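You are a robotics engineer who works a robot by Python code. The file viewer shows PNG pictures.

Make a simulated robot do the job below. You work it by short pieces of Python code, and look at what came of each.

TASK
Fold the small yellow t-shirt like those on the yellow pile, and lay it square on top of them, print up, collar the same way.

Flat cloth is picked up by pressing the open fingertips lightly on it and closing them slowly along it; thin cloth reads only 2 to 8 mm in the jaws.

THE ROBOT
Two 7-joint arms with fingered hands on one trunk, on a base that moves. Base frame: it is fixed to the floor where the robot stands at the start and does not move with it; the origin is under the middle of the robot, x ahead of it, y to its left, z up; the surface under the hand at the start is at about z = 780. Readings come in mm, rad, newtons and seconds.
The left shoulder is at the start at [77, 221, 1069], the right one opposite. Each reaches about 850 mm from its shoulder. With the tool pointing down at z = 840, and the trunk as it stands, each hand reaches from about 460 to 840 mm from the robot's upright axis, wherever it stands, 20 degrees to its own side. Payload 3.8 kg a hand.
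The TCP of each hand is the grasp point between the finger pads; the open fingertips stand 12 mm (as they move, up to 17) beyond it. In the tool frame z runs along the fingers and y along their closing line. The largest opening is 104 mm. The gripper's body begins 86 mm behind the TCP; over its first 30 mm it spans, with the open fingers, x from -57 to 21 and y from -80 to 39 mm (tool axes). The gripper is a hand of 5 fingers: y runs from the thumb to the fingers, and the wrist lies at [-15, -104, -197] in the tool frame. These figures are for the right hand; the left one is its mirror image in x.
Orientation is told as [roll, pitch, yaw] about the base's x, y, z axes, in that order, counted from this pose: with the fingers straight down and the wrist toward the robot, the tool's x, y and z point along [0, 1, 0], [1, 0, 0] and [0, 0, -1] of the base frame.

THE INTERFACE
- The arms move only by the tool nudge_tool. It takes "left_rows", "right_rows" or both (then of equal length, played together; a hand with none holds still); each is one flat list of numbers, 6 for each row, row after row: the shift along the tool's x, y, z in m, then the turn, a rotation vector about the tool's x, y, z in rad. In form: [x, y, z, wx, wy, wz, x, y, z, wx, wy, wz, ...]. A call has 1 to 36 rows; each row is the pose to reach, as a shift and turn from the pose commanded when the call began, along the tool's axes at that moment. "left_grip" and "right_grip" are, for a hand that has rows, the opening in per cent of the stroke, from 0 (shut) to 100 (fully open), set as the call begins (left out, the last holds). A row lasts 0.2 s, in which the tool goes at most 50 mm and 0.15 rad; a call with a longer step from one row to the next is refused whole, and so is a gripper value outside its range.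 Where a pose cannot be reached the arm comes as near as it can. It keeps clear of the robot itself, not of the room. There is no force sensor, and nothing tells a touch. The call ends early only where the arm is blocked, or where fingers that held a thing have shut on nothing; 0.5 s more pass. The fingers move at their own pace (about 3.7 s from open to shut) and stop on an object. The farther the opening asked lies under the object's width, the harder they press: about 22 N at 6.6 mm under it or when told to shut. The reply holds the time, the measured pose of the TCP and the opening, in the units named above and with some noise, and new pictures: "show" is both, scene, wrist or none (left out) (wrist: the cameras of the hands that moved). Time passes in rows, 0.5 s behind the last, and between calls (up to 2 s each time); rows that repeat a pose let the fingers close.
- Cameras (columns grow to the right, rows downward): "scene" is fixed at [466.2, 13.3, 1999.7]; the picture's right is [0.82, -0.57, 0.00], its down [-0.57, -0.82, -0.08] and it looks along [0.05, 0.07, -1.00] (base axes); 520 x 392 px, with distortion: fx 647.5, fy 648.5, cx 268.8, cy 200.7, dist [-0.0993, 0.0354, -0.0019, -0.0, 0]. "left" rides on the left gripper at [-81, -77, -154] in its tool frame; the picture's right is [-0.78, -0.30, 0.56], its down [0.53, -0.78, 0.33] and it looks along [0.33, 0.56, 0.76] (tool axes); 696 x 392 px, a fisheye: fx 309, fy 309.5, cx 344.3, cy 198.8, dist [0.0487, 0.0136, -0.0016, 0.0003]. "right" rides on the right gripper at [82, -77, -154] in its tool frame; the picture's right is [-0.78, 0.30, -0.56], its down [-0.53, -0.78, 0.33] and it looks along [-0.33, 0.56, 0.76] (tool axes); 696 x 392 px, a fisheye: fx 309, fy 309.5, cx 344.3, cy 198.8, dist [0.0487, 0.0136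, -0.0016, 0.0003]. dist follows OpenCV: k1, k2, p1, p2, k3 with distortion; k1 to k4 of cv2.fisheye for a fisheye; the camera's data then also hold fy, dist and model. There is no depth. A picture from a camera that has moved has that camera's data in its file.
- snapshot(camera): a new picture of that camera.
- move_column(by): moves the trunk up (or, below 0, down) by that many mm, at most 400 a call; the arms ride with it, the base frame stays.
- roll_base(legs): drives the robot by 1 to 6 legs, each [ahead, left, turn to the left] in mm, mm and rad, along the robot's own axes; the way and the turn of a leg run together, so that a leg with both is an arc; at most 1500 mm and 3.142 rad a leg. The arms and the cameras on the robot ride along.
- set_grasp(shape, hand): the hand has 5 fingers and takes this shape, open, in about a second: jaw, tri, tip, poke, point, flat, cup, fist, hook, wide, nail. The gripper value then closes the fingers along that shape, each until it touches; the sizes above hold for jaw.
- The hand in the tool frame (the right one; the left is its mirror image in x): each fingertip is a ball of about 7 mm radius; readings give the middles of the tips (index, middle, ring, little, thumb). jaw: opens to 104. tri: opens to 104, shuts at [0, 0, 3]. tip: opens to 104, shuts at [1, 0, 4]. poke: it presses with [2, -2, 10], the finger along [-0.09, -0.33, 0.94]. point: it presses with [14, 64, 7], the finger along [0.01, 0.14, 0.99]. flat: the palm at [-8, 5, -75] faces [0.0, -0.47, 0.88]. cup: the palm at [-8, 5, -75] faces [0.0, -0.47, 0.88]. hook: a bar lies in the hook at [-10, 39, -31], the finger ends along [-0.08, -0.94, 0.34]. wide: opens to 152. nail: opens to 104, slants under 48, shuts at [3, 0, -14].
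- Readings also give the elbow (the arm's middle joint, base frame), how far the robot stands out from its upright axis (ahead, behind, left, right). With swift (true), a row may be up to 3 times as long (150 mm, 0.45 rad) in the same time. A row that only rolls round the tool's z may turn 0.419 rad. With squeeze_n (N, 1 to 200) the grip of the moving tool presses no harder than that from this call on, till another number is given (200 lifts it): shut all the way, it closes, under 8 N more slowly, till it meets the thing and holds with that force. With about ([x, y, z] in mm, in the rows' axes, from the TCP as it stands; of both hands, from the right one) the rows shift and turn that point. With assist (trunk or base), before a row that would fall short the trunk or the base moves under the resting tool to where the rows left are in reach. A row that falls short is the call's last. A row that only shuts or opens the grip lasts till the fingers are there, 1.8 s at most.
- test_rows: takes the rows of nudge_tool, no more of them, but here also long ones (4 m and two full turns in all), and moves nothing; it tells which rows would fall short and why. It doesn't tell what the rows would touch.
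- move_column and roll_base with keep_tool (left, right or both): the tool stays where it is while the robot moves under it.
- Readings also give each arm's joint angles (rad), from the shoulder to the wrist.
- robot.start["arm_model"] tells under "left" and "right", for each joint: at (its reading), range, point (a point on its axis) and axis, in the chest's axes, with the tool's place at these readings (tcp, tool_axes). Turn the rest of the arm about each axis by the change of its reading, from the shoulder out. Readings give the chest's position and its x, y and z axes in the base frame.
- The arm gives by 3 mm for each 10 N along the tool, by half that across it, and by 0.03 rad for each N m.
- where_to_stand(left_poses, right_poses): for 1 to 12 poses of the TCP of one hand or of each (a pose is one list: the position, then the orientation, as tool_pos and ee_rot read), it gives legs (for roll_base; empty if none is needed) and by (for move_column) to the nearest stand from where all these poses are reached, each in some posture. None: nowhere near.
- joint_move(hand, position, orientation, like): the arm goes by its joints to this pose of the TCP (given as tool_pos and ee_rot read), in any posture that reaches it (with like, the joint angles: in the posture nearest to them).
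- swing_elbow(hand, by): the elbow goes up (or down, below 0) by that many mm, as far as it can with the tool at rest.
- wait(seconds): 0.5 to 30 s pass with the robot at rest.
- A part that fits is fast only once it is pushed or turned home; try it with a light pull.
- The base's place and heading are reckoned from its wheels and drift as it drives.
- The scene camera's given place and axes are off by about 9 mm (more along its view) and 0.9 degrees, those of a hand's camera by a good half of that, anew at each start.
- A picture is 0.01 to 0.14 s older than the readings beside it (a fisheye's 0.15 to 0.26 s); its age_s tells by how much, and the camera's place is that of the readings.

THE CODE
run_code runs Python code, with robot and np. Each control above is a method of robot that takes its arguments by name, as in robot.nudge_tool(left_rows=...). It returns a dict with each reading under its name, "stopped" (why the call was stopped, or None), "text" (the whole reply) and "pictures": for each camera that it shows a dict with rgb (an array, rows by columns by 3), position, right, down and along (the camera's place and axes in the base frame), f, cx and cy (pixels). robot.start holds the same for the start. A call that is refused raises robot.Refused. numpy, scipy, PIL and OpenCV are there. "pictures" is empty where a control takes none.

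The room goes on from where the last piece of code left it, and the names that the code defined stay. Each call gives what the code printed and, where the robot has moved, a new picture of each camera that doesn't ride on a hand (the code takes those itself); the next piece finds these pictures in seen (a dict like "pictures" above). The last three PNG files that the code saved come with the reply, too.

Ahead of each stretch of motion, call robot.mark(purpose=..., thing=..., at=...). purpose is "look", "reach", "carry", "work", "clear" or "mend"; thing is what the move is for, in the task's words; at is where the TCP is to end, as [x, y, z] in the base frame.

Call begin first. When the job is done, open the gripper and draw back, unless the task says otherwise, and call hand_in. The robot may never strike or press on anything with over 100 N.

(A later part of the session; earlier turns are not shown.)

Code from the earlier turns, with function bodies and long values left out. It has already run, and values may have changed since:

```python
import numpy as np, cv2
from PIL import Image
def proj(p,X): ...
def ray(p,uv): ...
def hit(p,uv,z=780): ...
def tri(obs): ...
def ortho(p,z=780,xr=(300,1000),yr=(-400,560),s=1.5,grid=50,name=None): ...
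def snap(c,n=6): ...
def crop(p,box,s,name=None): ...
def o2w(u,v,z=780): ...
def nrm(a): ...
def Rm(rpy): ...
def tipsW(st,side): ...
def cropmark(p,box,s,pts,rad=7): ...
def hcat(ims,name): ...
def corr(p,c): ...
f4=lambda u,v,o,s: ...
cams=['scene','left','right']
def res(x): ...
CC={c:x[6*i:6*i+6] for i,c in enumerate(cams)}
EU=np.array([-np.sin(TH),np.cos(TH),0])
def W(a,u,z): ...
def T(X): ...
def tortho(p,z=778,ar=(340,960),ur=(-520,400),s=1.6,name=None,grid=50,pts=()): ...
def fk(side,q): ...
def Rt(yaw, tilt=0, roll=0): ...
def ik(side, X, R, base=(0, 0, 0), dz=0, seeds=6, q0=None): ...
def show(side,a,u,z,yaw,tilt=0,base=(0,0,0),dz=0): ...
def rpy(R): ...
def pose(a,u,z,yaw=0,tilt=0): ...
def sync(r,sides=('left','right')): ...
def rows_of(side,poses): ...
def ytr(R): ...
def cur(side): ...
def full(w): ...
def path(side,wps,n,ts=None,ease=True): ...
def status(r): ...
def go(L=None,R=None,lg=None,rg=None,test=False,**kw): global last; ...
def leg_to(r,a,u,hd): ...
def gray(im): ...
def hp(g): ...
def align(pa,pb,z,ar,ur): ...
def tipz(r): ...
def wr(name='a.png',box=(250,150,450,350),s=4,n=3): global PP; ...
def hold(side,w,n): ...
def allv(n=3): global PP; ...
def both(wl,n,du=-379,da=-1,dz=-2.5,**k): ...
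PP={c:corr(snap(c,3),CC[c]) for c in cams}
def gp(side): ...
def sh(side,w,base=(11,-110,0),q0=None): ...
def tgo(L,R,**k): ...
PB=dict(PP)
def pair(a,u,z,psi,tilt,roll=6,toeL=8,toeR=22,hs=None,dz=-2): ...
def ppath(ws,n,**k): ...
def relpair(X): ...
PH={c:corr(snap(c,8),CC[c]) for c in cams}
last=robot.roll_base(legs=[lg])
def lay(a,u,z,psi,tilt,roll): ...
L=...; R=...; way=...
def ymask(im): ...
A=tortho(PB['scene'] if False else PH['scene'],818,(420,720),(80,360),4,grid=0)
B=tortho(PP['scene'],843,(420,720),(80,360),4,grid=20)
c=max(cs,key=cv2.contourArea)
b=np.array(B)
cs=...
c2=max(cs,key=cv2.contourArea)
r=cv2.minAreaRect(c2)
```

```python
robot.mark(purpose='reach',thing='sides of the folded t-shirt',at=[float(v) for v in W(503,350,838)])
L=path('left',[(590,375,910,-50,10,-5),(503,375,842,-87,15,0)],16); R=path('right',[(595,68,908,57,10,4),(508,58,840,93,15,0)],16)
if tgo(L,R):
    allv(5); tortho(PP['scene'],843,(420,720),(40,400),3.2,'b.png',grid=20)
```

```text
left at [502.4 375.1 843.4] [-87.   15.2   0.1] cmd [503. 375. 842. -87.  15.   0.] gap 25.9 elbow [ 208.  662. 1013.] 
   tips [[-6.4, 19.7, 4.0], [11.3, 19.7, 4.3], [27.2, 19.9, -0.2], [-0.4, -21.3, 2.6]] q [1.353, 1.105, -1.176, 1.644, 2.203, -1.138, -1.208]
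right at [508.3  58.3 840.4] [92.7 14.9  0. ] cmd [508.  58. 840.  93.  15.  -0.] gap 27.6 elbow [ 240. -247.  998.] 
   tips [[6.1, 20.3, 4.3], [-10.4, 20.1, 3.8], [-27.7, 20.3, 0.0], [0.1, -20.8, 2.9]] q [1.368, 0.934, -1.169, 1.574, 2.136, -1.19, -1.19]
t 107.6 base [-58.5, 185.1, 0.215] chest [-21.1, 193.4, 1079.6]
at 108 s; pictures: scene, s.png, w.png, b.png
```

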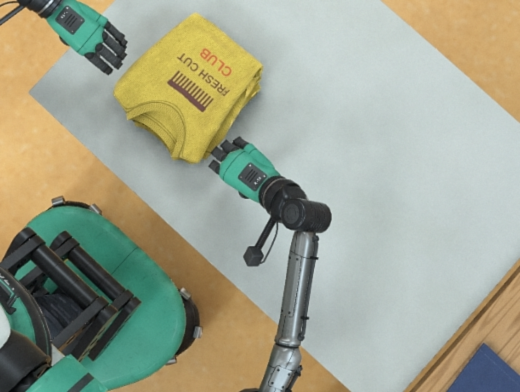

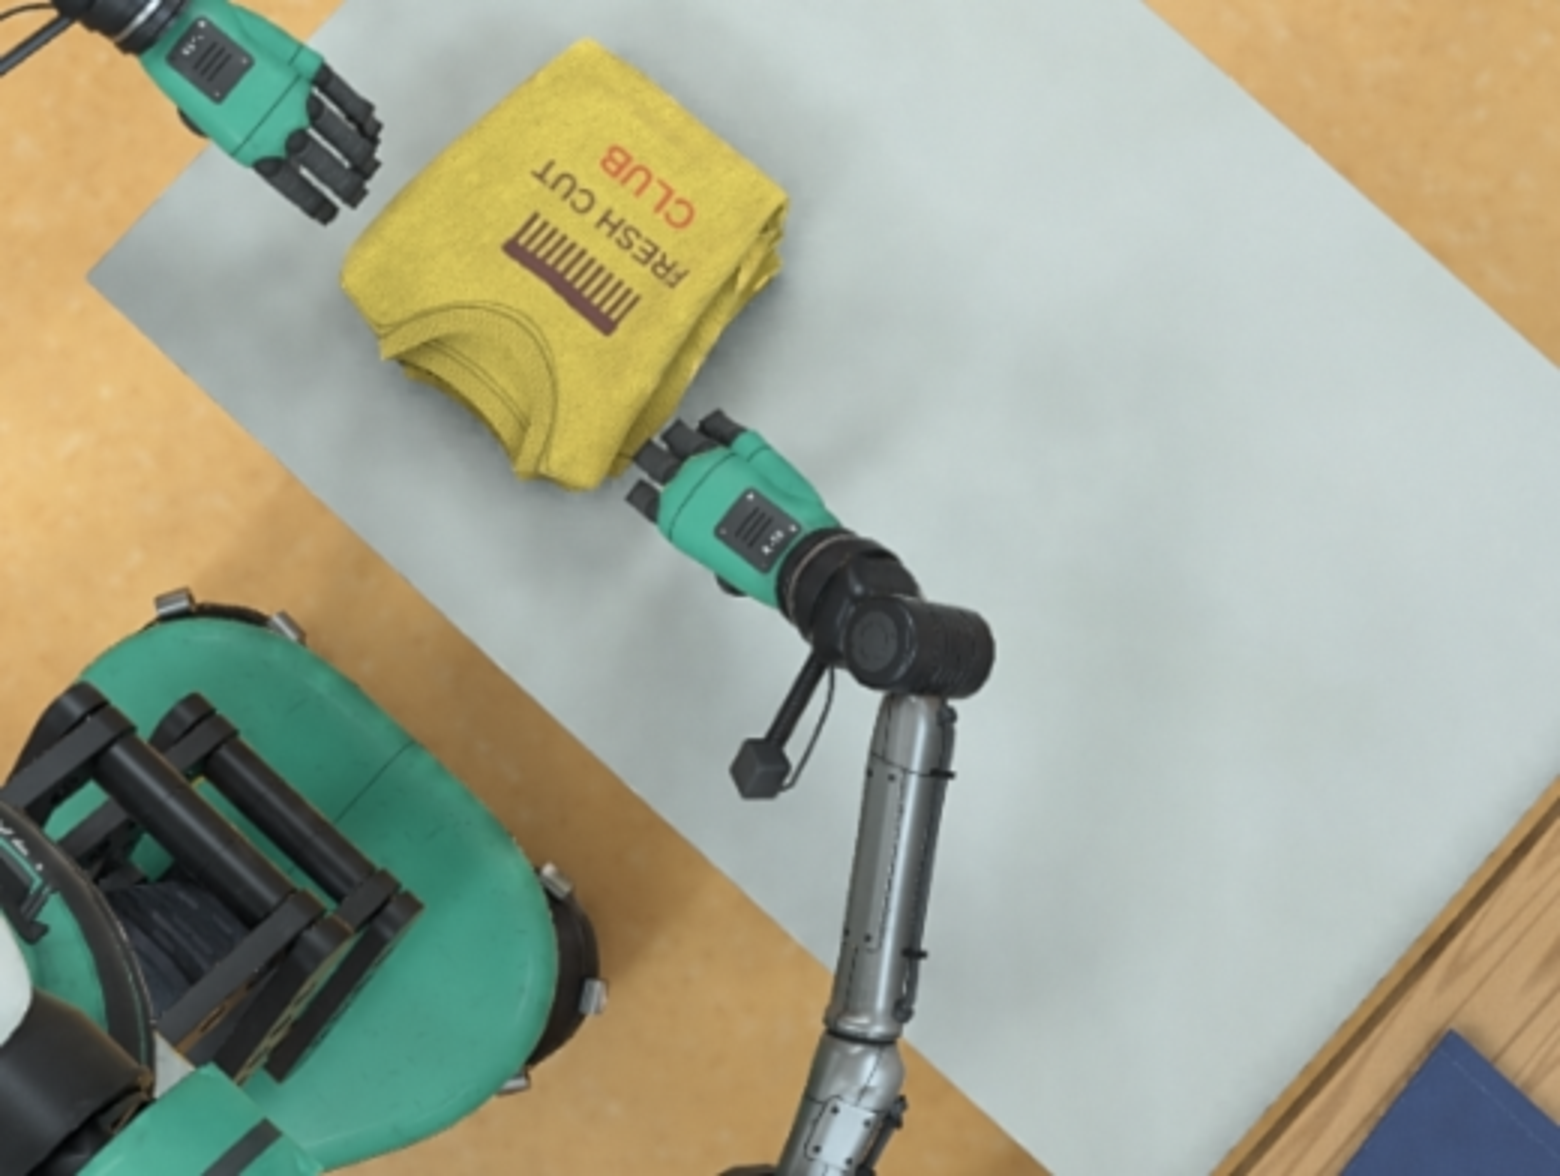

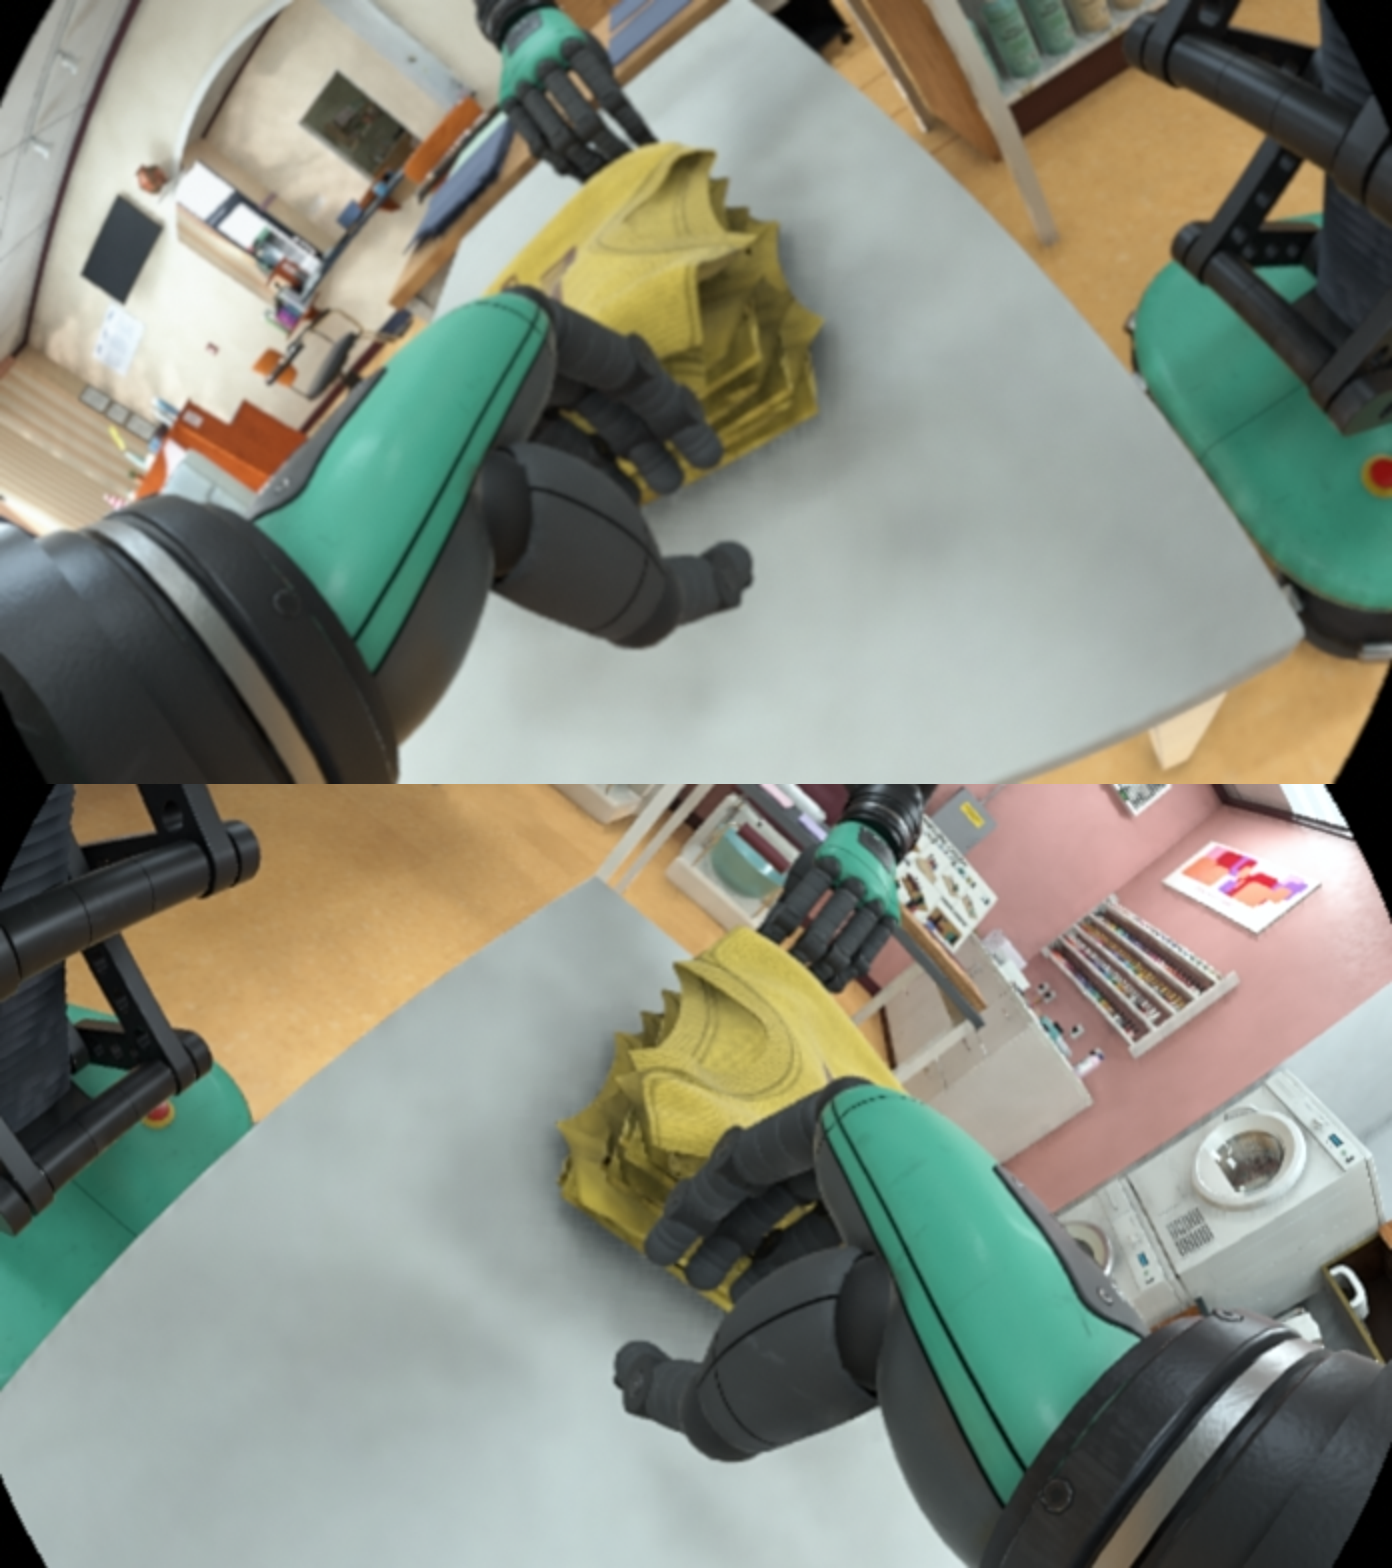

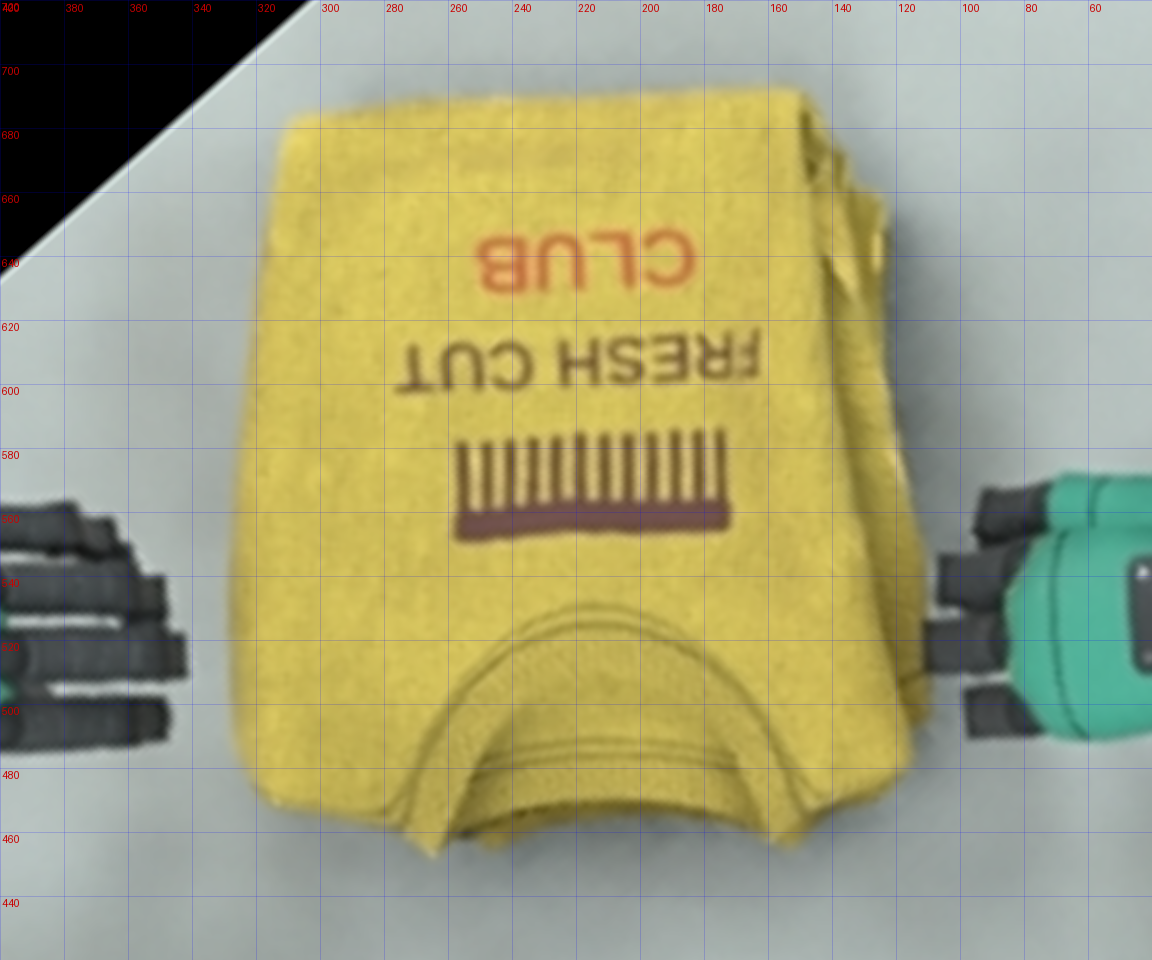

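```python
def persp(p,target,fov=40,size=800):
    c=p['position']; f=target-c; f/=np.linalg.norm(f); r=np.cross(f,[0,0,1]); r/=np.linalg.norm(r); d=np.cross(f,r)
    g=np.linspace(-1,1,size)*np.tan(np.radians(fov/2)); U,V=np.meshgrid(g,g)
    uv=proj(p,c+100*(f+U[...,None]*r+V[...,None]*d)).astype(np.float32)
    return Image.fromarray(cv2.remap(p['rgb'],uv[...,0],uv[...,1],cv2.INTER_CUBIC))
PS={c:corr(snap(c,8),CC[c]) for c in cams}
hcat([persp(PS['left'],W(490,260,830),42),persp(PS['right'],W(490,170,830),42)],'a.png')
for nm,a,b in [('neckL',(757,238),(677,963)),('neckR',(714,151),(630,1052)),('neckline',(594,240),(785,1040)),('pileNeckL',(778,226),(662,991))]:
    X,e=tri([(PP['left'],np.array(a)/2-.5),(PP['right'],np.array([b[0],b[1]-784])/2-.5)]); print(nm,T(X).round(1),np.abs(e).max())
for nm,c,a,s in [('shL','left',(697,266),(378,332)),('shL2','left',(702,345),(343,282)),('shR','right',(645,1075-784),(548,472))]:
    X,e=tri([(PP[c],np.array(a)/2-.5),(PP['scene'],np.array(s)/3-.5)]); print(nm,T(X).round(1),np.abs(e).max())
```

```text
neckL [456.3 257.8 840.2] 1.6
neckR [459.5 152.5 842.1] 0.9
neckline [520.9 215.9 867.3] 3.3
pileNeckL [453.7 239.4 829.2] 6.8
shL [470.  275.8 856.4] 7.1
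shL2 [477.6 315.  851.2] 7.7
shR [469.8 142.8 844.4] 0.3
at 108 s; pictures: a.png
```

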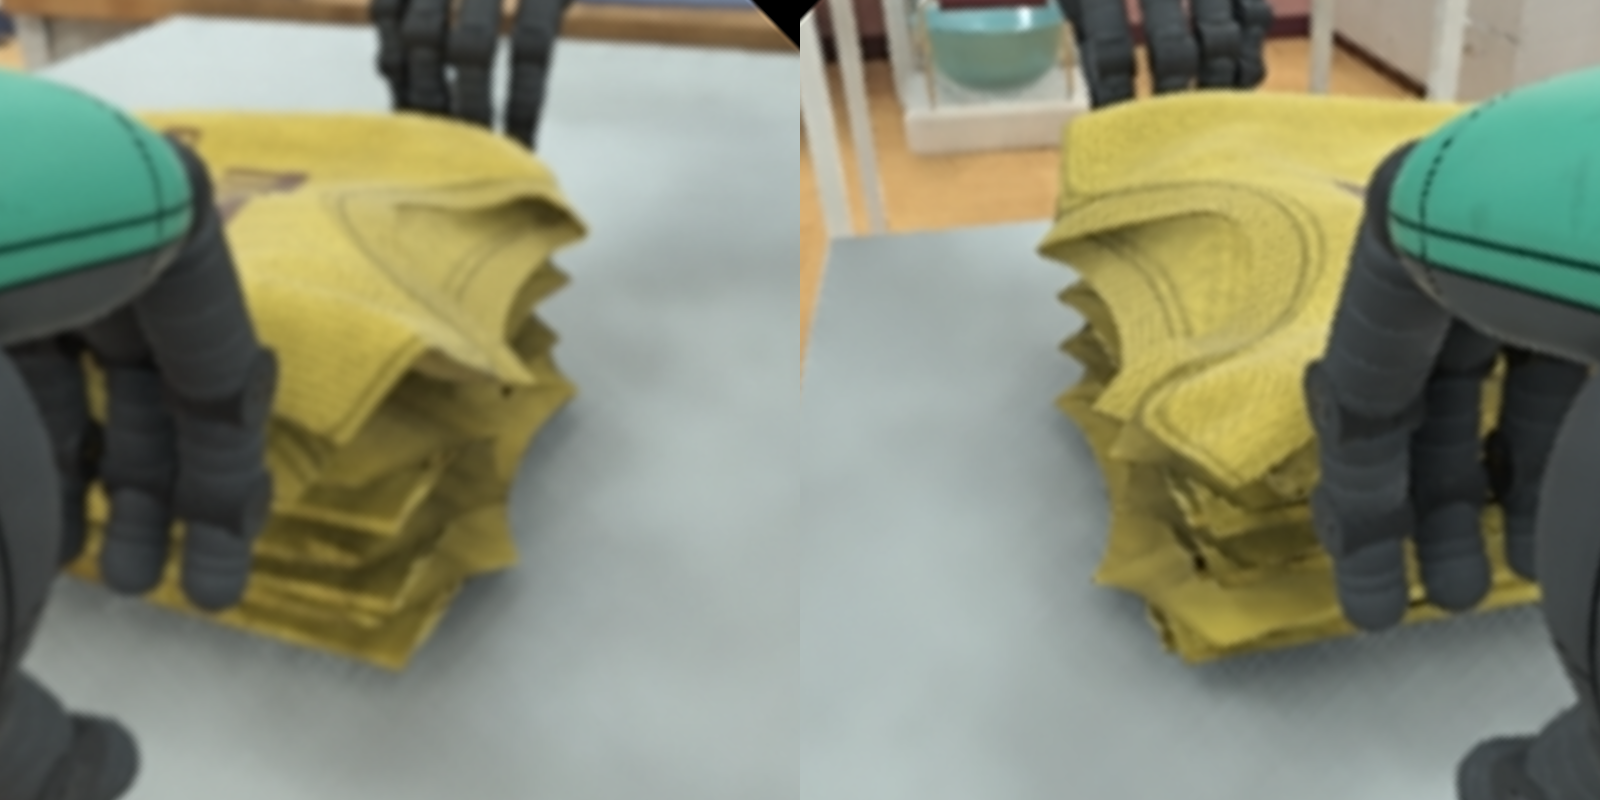

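```python
robot.mark(purpose='work',thing='sides of the folded t-shirt',at=[float(v) for v in W(505,329,835)])
L=path('left',[(504,360,837,-87,18,0),(505,329,835,-87,20,0)],9); R=path('right',[(507,73,835,93,18,0),(506,101,833,93,20,0)],9)
def sideviews():
    global PP
    PP={c:corr(snap(c,5),CC[c]) for c in cams}
    hcat([persp(PP['left'],W(490,250,840),50),persp(PP['right'],W(490,180,840),50)],'a.png')
    b=np.array(tortho(PP['scene'],843,(420,720),(40,400),4,grid=20)); cv2.drawContours(b,[c+[160,0]],-1,(255,0,0),1); Image.fromarray(b).save('b.png')
PILEC=c.copy()
def sideviews():
    global PP
    PP={k:corr(snap(k,5),CC[k]) for k in cams}
    hcat([persp(PP['left'],W(490,250,840),50),persp(PP['right'],W(490,180,840),50)],'a.png')
    b=np.array(tortho(PP['scene'],843,(420,720),(40,400),4,grid=20)); cv2.drawContours(b,[(PILEC+[160,0]).astype(np.int32)],-1,(255,0,0),1); Image.fromarray(b).save('b.png')
if tgo(L,R): sideviews()
```

```text
Traceback (most recent call last):
  File "code50", line 9, in <module>
    PILEC=c.copy()
          ^^^^^^
AttributeError: 'str' object has no attribute 'copy'
at 108 s; pictures: none, as the robot has not moved
```

```python
cs,_=cv2.findContours(ymask(tortho(PH['scene'],818,(420,720),(80,360),4,grid=0)).astype(np.uint8),cv2.RETR_EXTERNAL,cv2.CHAIN_APPROX_NONE); PILEC=max(cs,key=cv2.contourArea)
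def sideviews():
    global PP
    PP={k:corr(snap(k,5),CC[k]) for k in cams}
    hcat([persp(PP['left'],W(490,250,840),50),persp(PP['right'],W(490,180,840),50)],'a.png')
    b=np.array(tortho(PP['scene'],843,(420,720),(40,400),4,grid=20)); cv2.drawContours(b,[(PILEC+[160,0]).astype(np.int32)],-1,(255,0,0),1); Image.fromarray(b).save('b.png')
if tgo(L,R): sideviews()
```

```text
left at [504.1 331.3 837.7] [-86.9  20.    0.1] cmd [505. 329. 835. -87.  20.   0.] gap 23.9 elbow [ 221.  653. 1003.] 
   tips [[-6.4, 15.8, 3.1], [11.0, 15.7, 3.0], [27.2, 19.9, -0.2], [-0.4, -21.3, 2.6]] q [1.346, 1.047, -1.213, 1.66, 2.246, -1.033, -1.215]
right at [506.3 100.4 835.7] [92.6 20.1  0.1] cmd [506. 101. 833.  93.  20.  -0.] gap 25.8 elbow [ 248. -237.  986.] 
   tips [[5.2, 18.8, 3.8], [-10.8, 16.1, 3.0], [-27.7, 20.3, 0.0], [0.1, -20.8, 2.9]] q [1.339, 0.88, -1.178, 1.58, 2.182, -1.101, -1.203]
t 109.9 base [-58.5, 185.1, 0.217] chest [-21.3, 193.6, 1078.3]
at 110 s; pictures: scene, a.png, b.png
```

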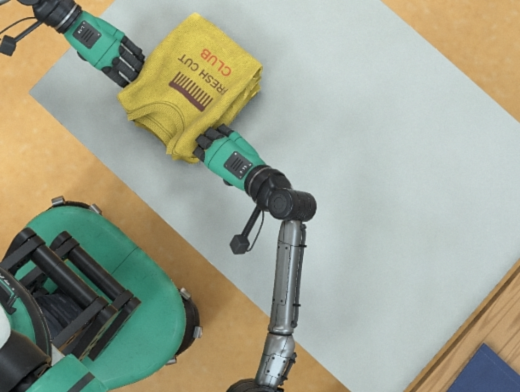

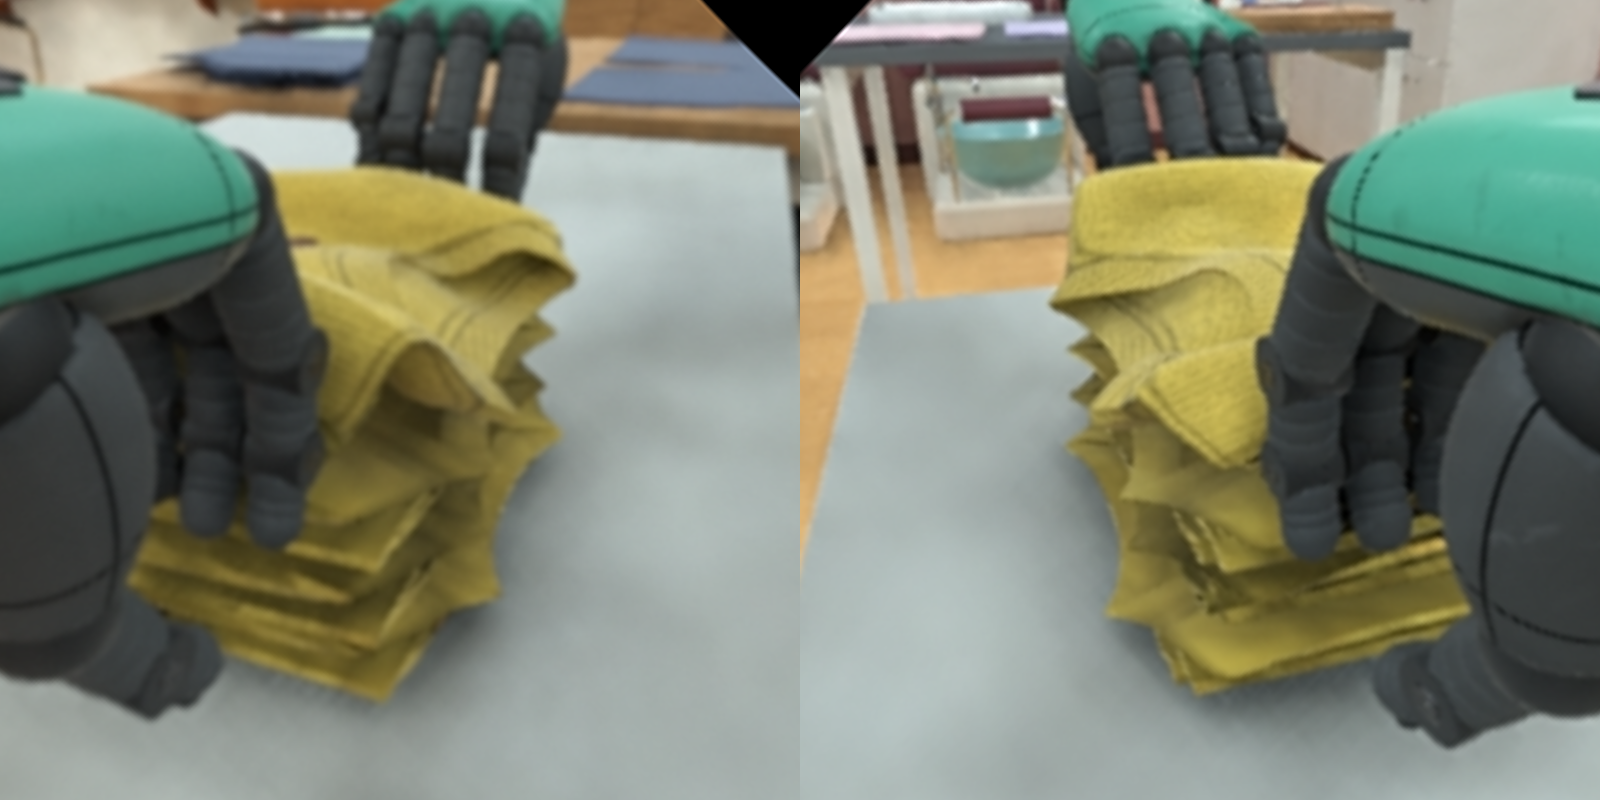

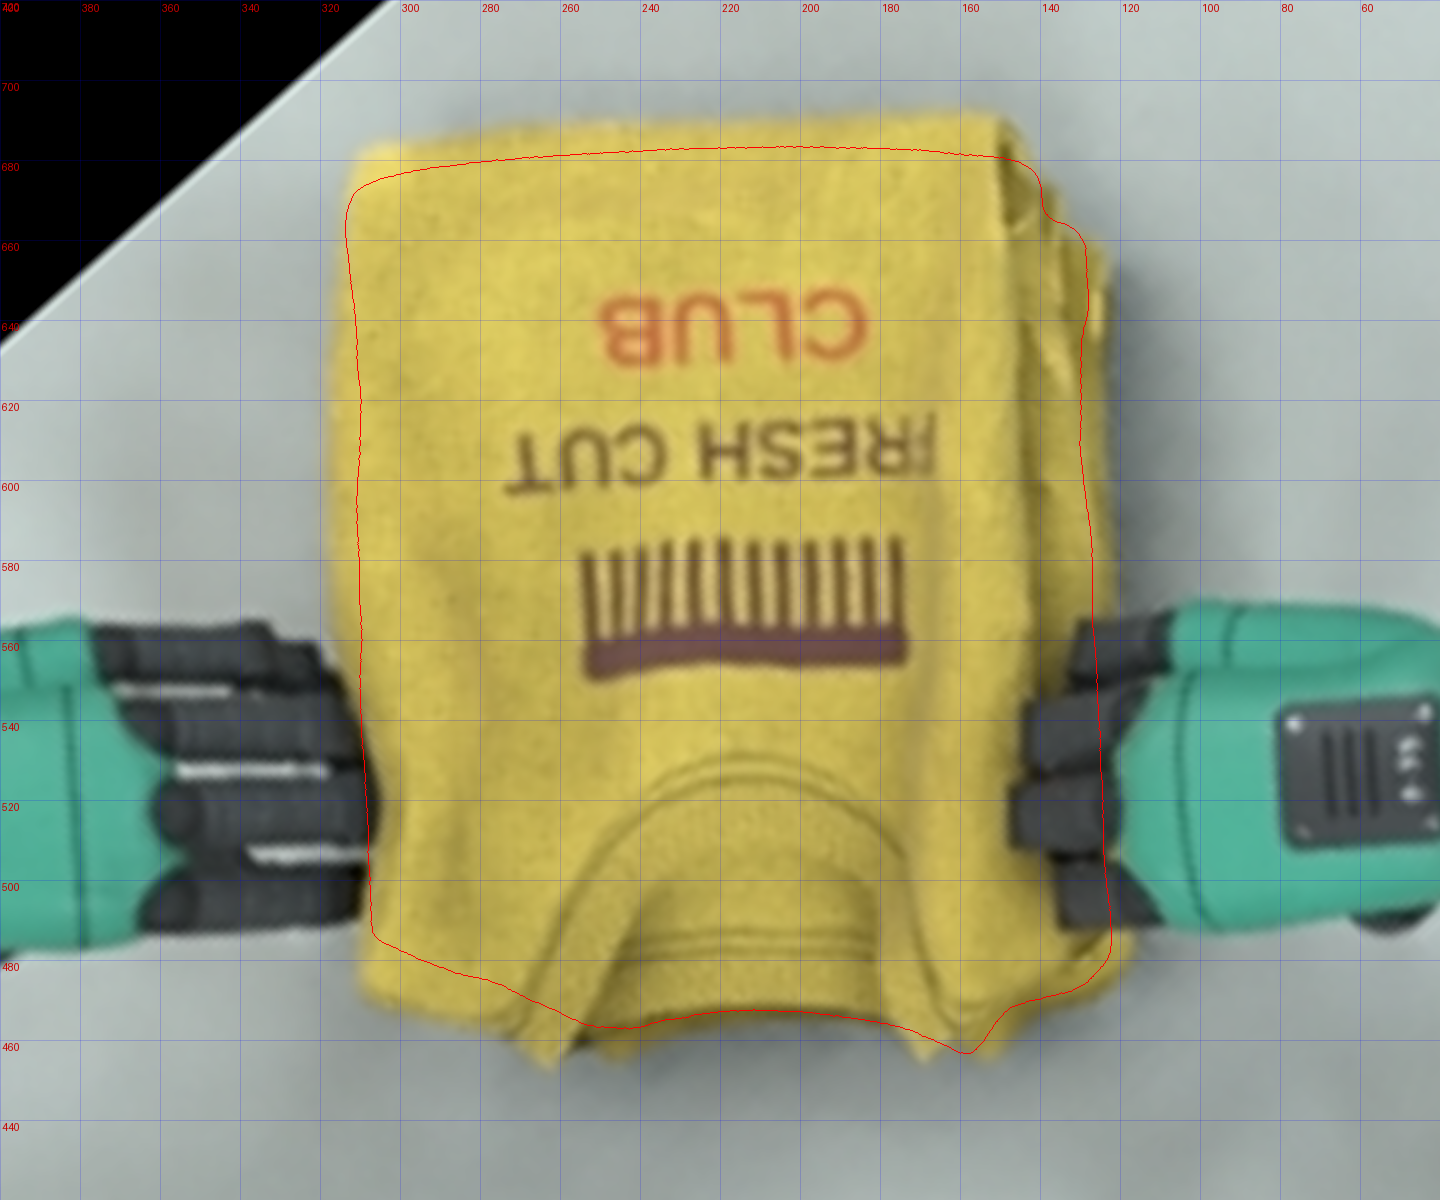

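```python
robot.mark(purpose='clear',thing='sides of the folded t-shirt',at=[float(v) for v in W(503,385,870)])
L=path('left',[(504,352,841,-87,19,0),(503,385,868,-85,15,0)],7); R=path('right',[(507,78,839,93,19,0),(508,45,866,90,15,0)],7)
if tgo(L,R): sideviews(); crop(PP['scene'],(90,0,290,180),6,'s.png')
```

```text
left at [502.5 385.6 869.3] [-85.   15.1  -0.1] cmd [503. 385. 868. -85.  15.   0.] gap 25.3 elbow [ 202.  668. 1022.] 
   tips [[-6.2, 19.7, 4.6], [11.0, 20.7, 4.2], [27.2, 19.9, -0.2], [-0.4, -21.3, 2.6]] q [1.401, 1.143, -1.168, 1.67, 2.217, -1.155, -1.148]
right at [508.   45.8 865.9] [89.9 14.9  0.1] cmd [508.  45. 866.  90.  15.   0.] gap 25.9 elbow [ 231. -257. 1007.] 
   tips [[5.2, 18.8, 3.8], [-11.2, 19.7, 3.7], [-27.7, 20.3, 0.0], [0.1, -20.8, 2.9]] q [1.396, 0.986, -1.14, 1.618, 2.147, -1.197, -1.124]
t 111.9 base [-58.5, 185.1, 0.215] chest [-20.4, 193.5, 1078.1]
at 112 s; pictures: scene, a.png, b.png, s.png
```

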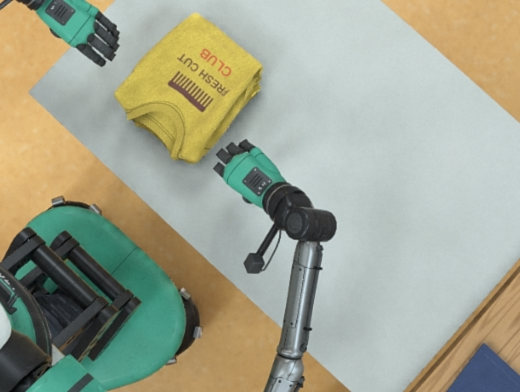

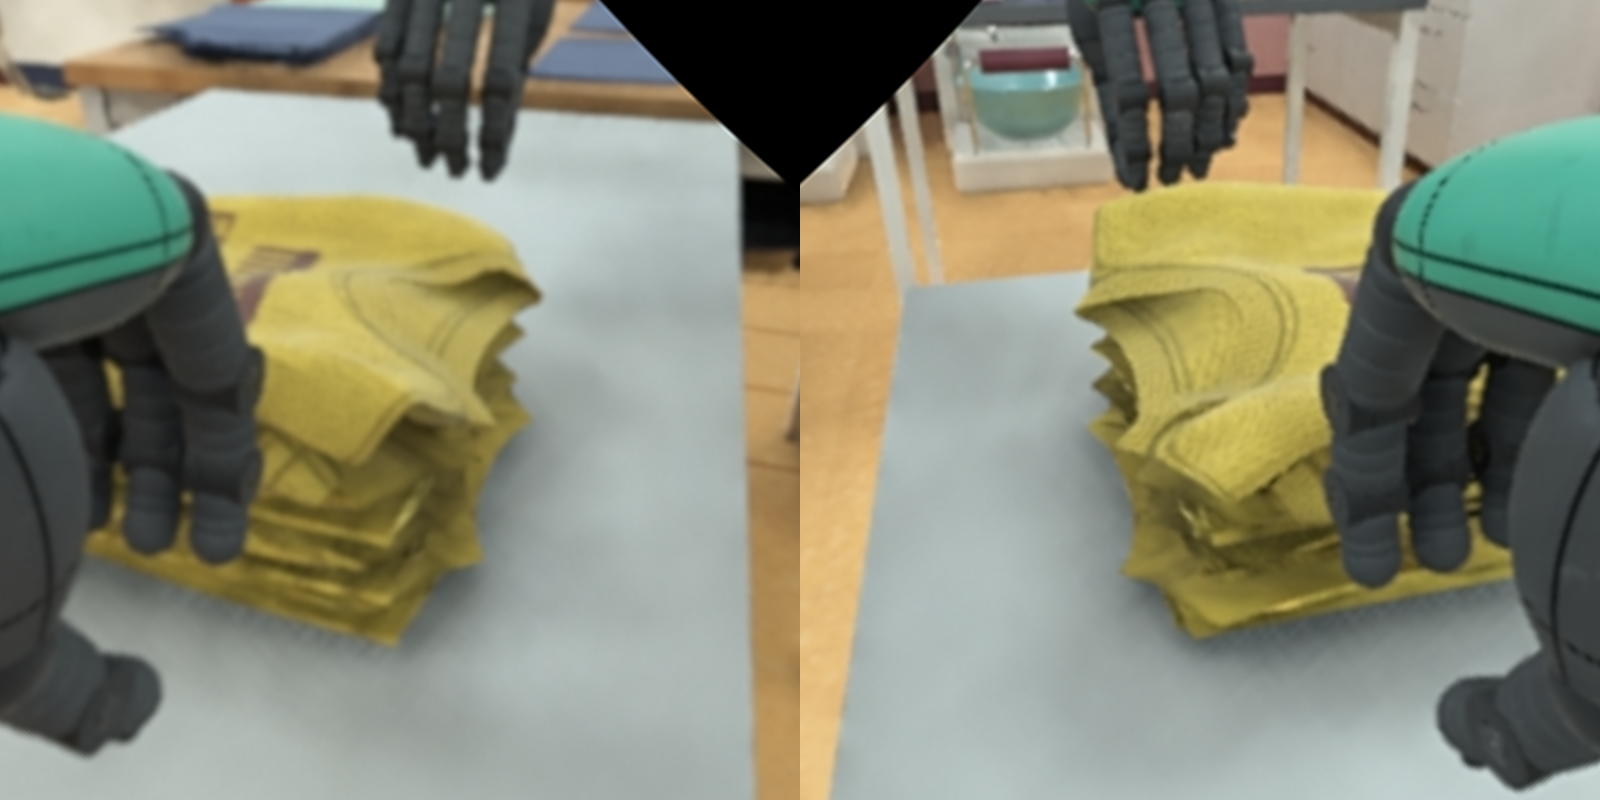

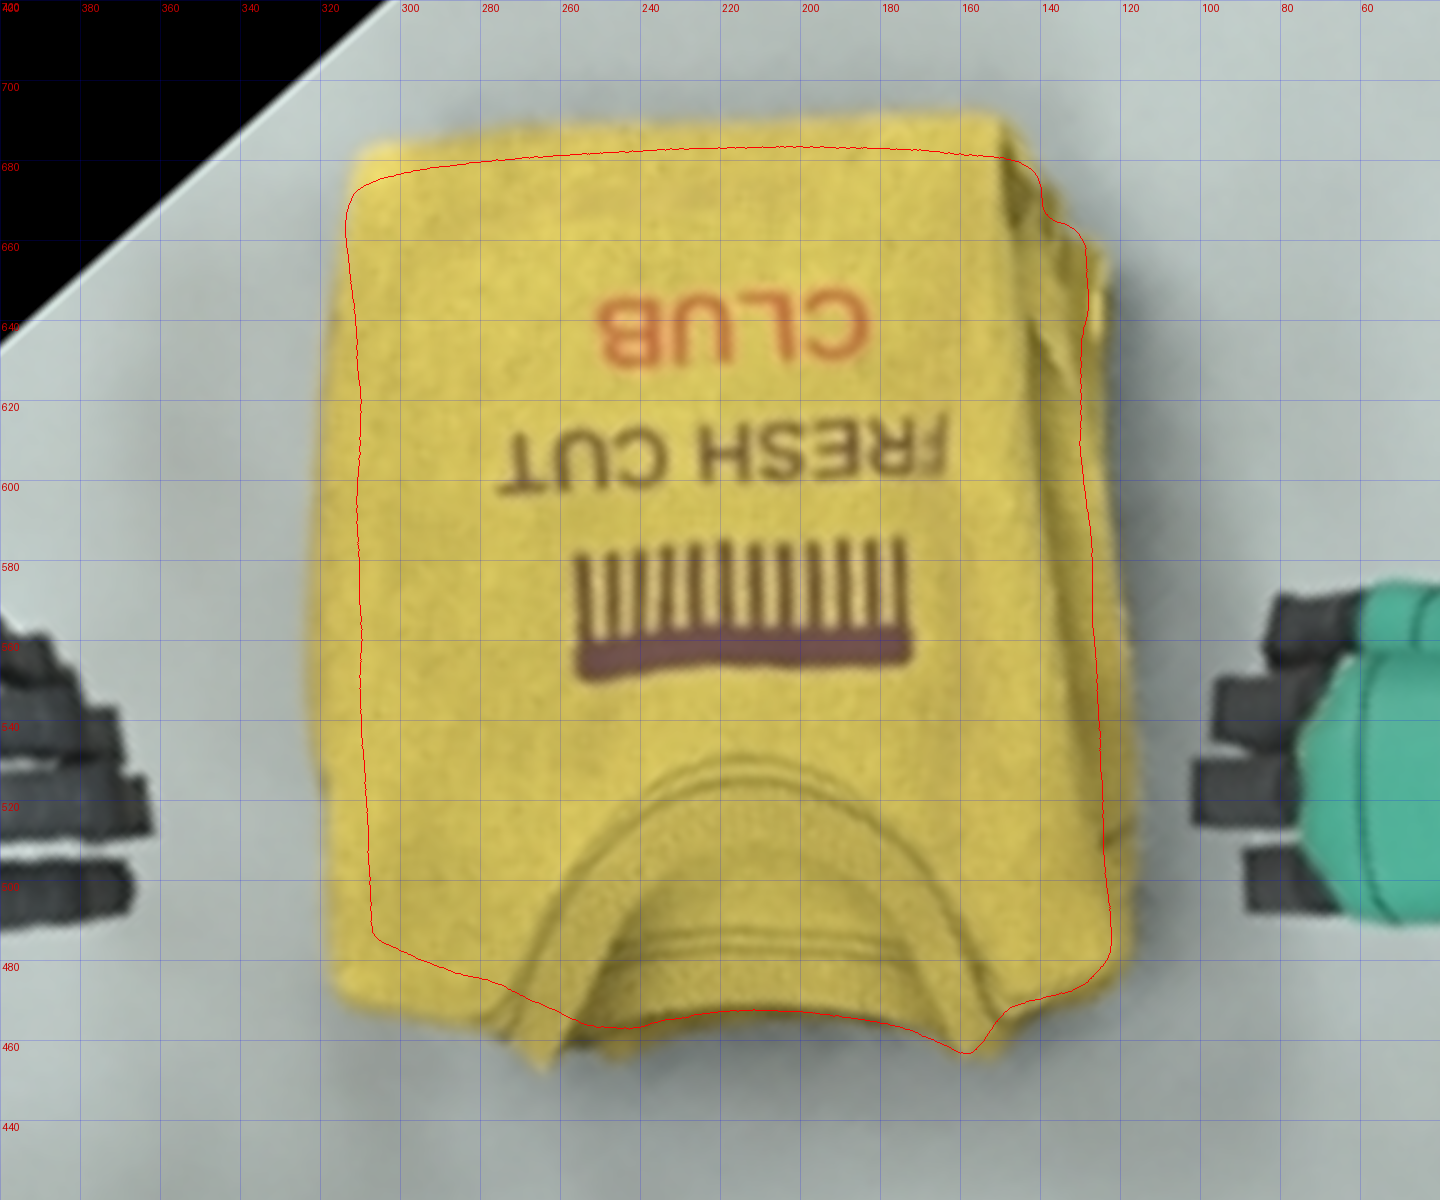

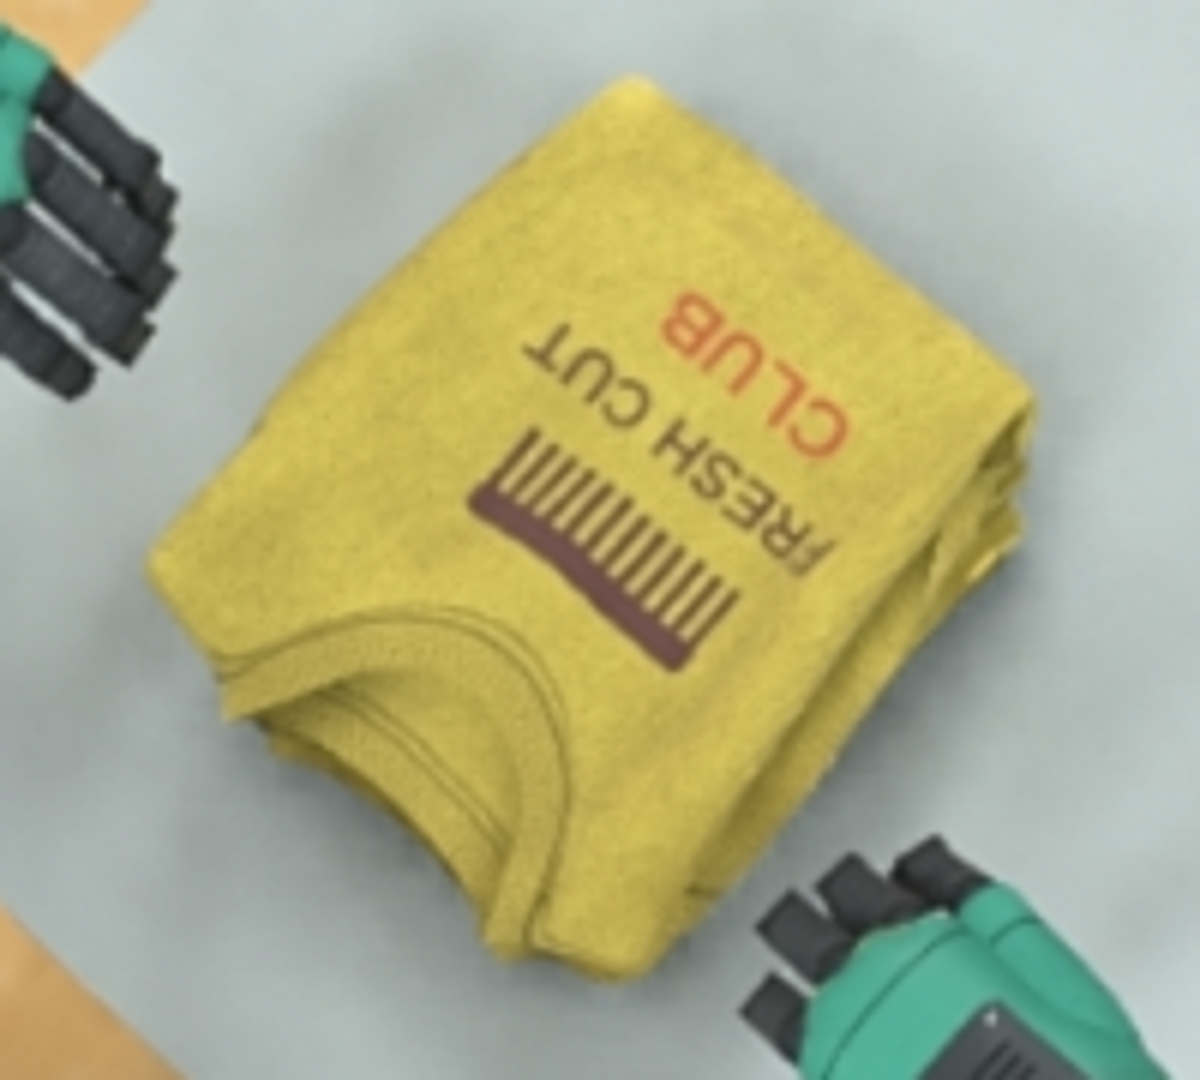

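```python
def pray(p,target,px,fov=50,size=800):
    c0=p['position']; f=target-c0; f/=np.linalg.norm(f); r=np.cross(f,[0,0,1]); r/=np.linalg.norm(r); d=np.cross(f,r)
    k=np.tan(np.radians(fov/2)); v=f+(px[0]/399.5-1)*k*r+(px[1]/399.5-1)*k*d; return c0,v
for k,tg,pxs,us in [('left',W(490,250,840),[(250,197),(360,195),(450,215)],(145,160)),('right',W(490,180,840),[(330,200),(420,184),(560,192)],(295,280))]:
    for px in pxs:
        c0,v=pray(PP[k],tg,px)
        print(k,[T(c0+v*(u-c0@EU)/(v@EU)).round() for u in us])
cs,_=cv2.findContours(ymask(tortho(PP['scene'],843,(420,720),(80,360),4,grid=0)).astype(np.uint8),cv2.RETR_EXTERNAL,cv2.CHAIN_APPROX_NONE); c2=max(cs,key=cv2.contourArea)
for cc_ in (PILEC,c2):
    r=cv2.minAreaRect(cc_); print('centre a,u',720-r[0][1]/4,360-r[0][0]/4,'size',np.array(r[1])/4,'angle',r[2],'area',cv2.contourArea(cc_)/16)
```

```text
left [array([597., 145., 869.]), array([589., 160., 874.])]
left [array([542., 145., 875.]), array([537., 160., 881.])]
left [array([501., 145., 871.]), array([497., 160., 876.])]
right [array([486., 295., 874.]), array([484., 280., 879.])]
right [array([527., 295., 878.]), array([523., 280., 883.])]
right [array([594., 295., 870.]), array([588., 280., 875.])]
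centre a,u 569.0666809082031 218.0373992919922 size [228.741 185.789] angle 87.99044799804688 area 38752.5
centre a,u 572.2142486572266 221.20687866210938 size [236.014 205.51 ] angle 88.03072357177734 area 43983.21875
at 112 s; pictures: none, as the robot has not moved
```

```python
robot.mark(purpose='work',thing='shoulders of the folded t-shirt',at=[float(v) for v in W(512,303,845)])
ts=[.3,.58,1]
L=path('left',[(507,345,897,-86,9,0),(512,306,893,-87,5,0),(512,303,845,-87,5,0)],11,ts=ts); R=path('right',[(511,88,895,92,9,0),(515,127,891,93,5,0),(515,130,843,93,5,0)],11,ts=ts)
if tgo(L+[L[-1]]*2,R+[R[-1]]*2):
    tipz(last); sideviews(); Image.open('a.png').save('c.png')
    L=path('left',[(512,306,893,-87,6,0),(505,360,925,-80,10,0)],7); R=path('right',[(515,127,891,93,6,0),(508,70,923,86,10,0)],7)
    robot.mark(purpose='clear',thing='small yellow t-shirt',at=[float(v) for v in W(505,360,925)])
    if tgo(L,R): sideviews()
```

```text
left at [510.8 301.4 856.8] [-87.    6.3   0.7] cmd [512. 303. 845. -87.   5.   0.] gap 25.3 elbow [ 257.  626. 1018.] 
   tips [[-6.3, 19.4, 3.8], [10.8, 18.4, 3.3], [27.2, 19.9, -0.2], [-0.4, -21.3, 2.6]] q [1.499, 0.909, -1.26, 1.679, 1.948, -1.126, -0.887]
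right at [515.2 131.3 851.8] [92.9  5.8 -0.7] cmd [515. 130. 843.  93.   5.   0.] gap 28.1 elbow [ 286. -204. 1012.] 
   tips [[6.1, 19.2, 3.7], [-11.2, 17.9, 2.9], [-27.7, 20.3, 0.0], [0.1, -20.8, 2.9]] q [1.52, 0.737, -1.281, 1.578, 1.929, -1.166, -0.922]
t 114.9 base [-58.4, 185.1, 0.215] chest [-23.3, 192.6, 1079.2]
tip bottoms {'left': [848.1, 848.7, 852.5, 844.9], 'right': [843.0, 843.9, 847.2, 839.8]}
left at [503.7 360.4 925.9] [-80.2  10.1   0.2] cmd [505. 360. 925. -80.  10.   0.] gap 25.5 elbow [ 215.  663. 1044.] 
   tips [[-5.7, 20.0, 3.9], [11.0, 19.0, 3.6], [27.2, 19.9, -0.2], [-0.4, -21.3, 2.6]] q [1.559, 1.11, -1.182, 1.758, 2.082, -1.168, -0.845]
right at [508.   71.2 923.5] [86.2  9.9 -0. ] cmd [508.  70. 923.  86.  10.   0.] gap 25.8 elbow [ 248. -250. 1036.] 
   tips [[6.2, 19.5, 3.7], [-11.2, 19.5, 4.2], [-27.7, 20.3, 0.0], [-0.7, -20.4, 2.3]] q [1.566, 0.946, -1.18, 1.688, 2.051, -1.211, -0.857]
t 117.0 base [-58.5, 185.1, 0.215] chest [-21.3, 193.4, 1079.5]
at 117 s; pictures: scene, c.png, a.png, b.png
```

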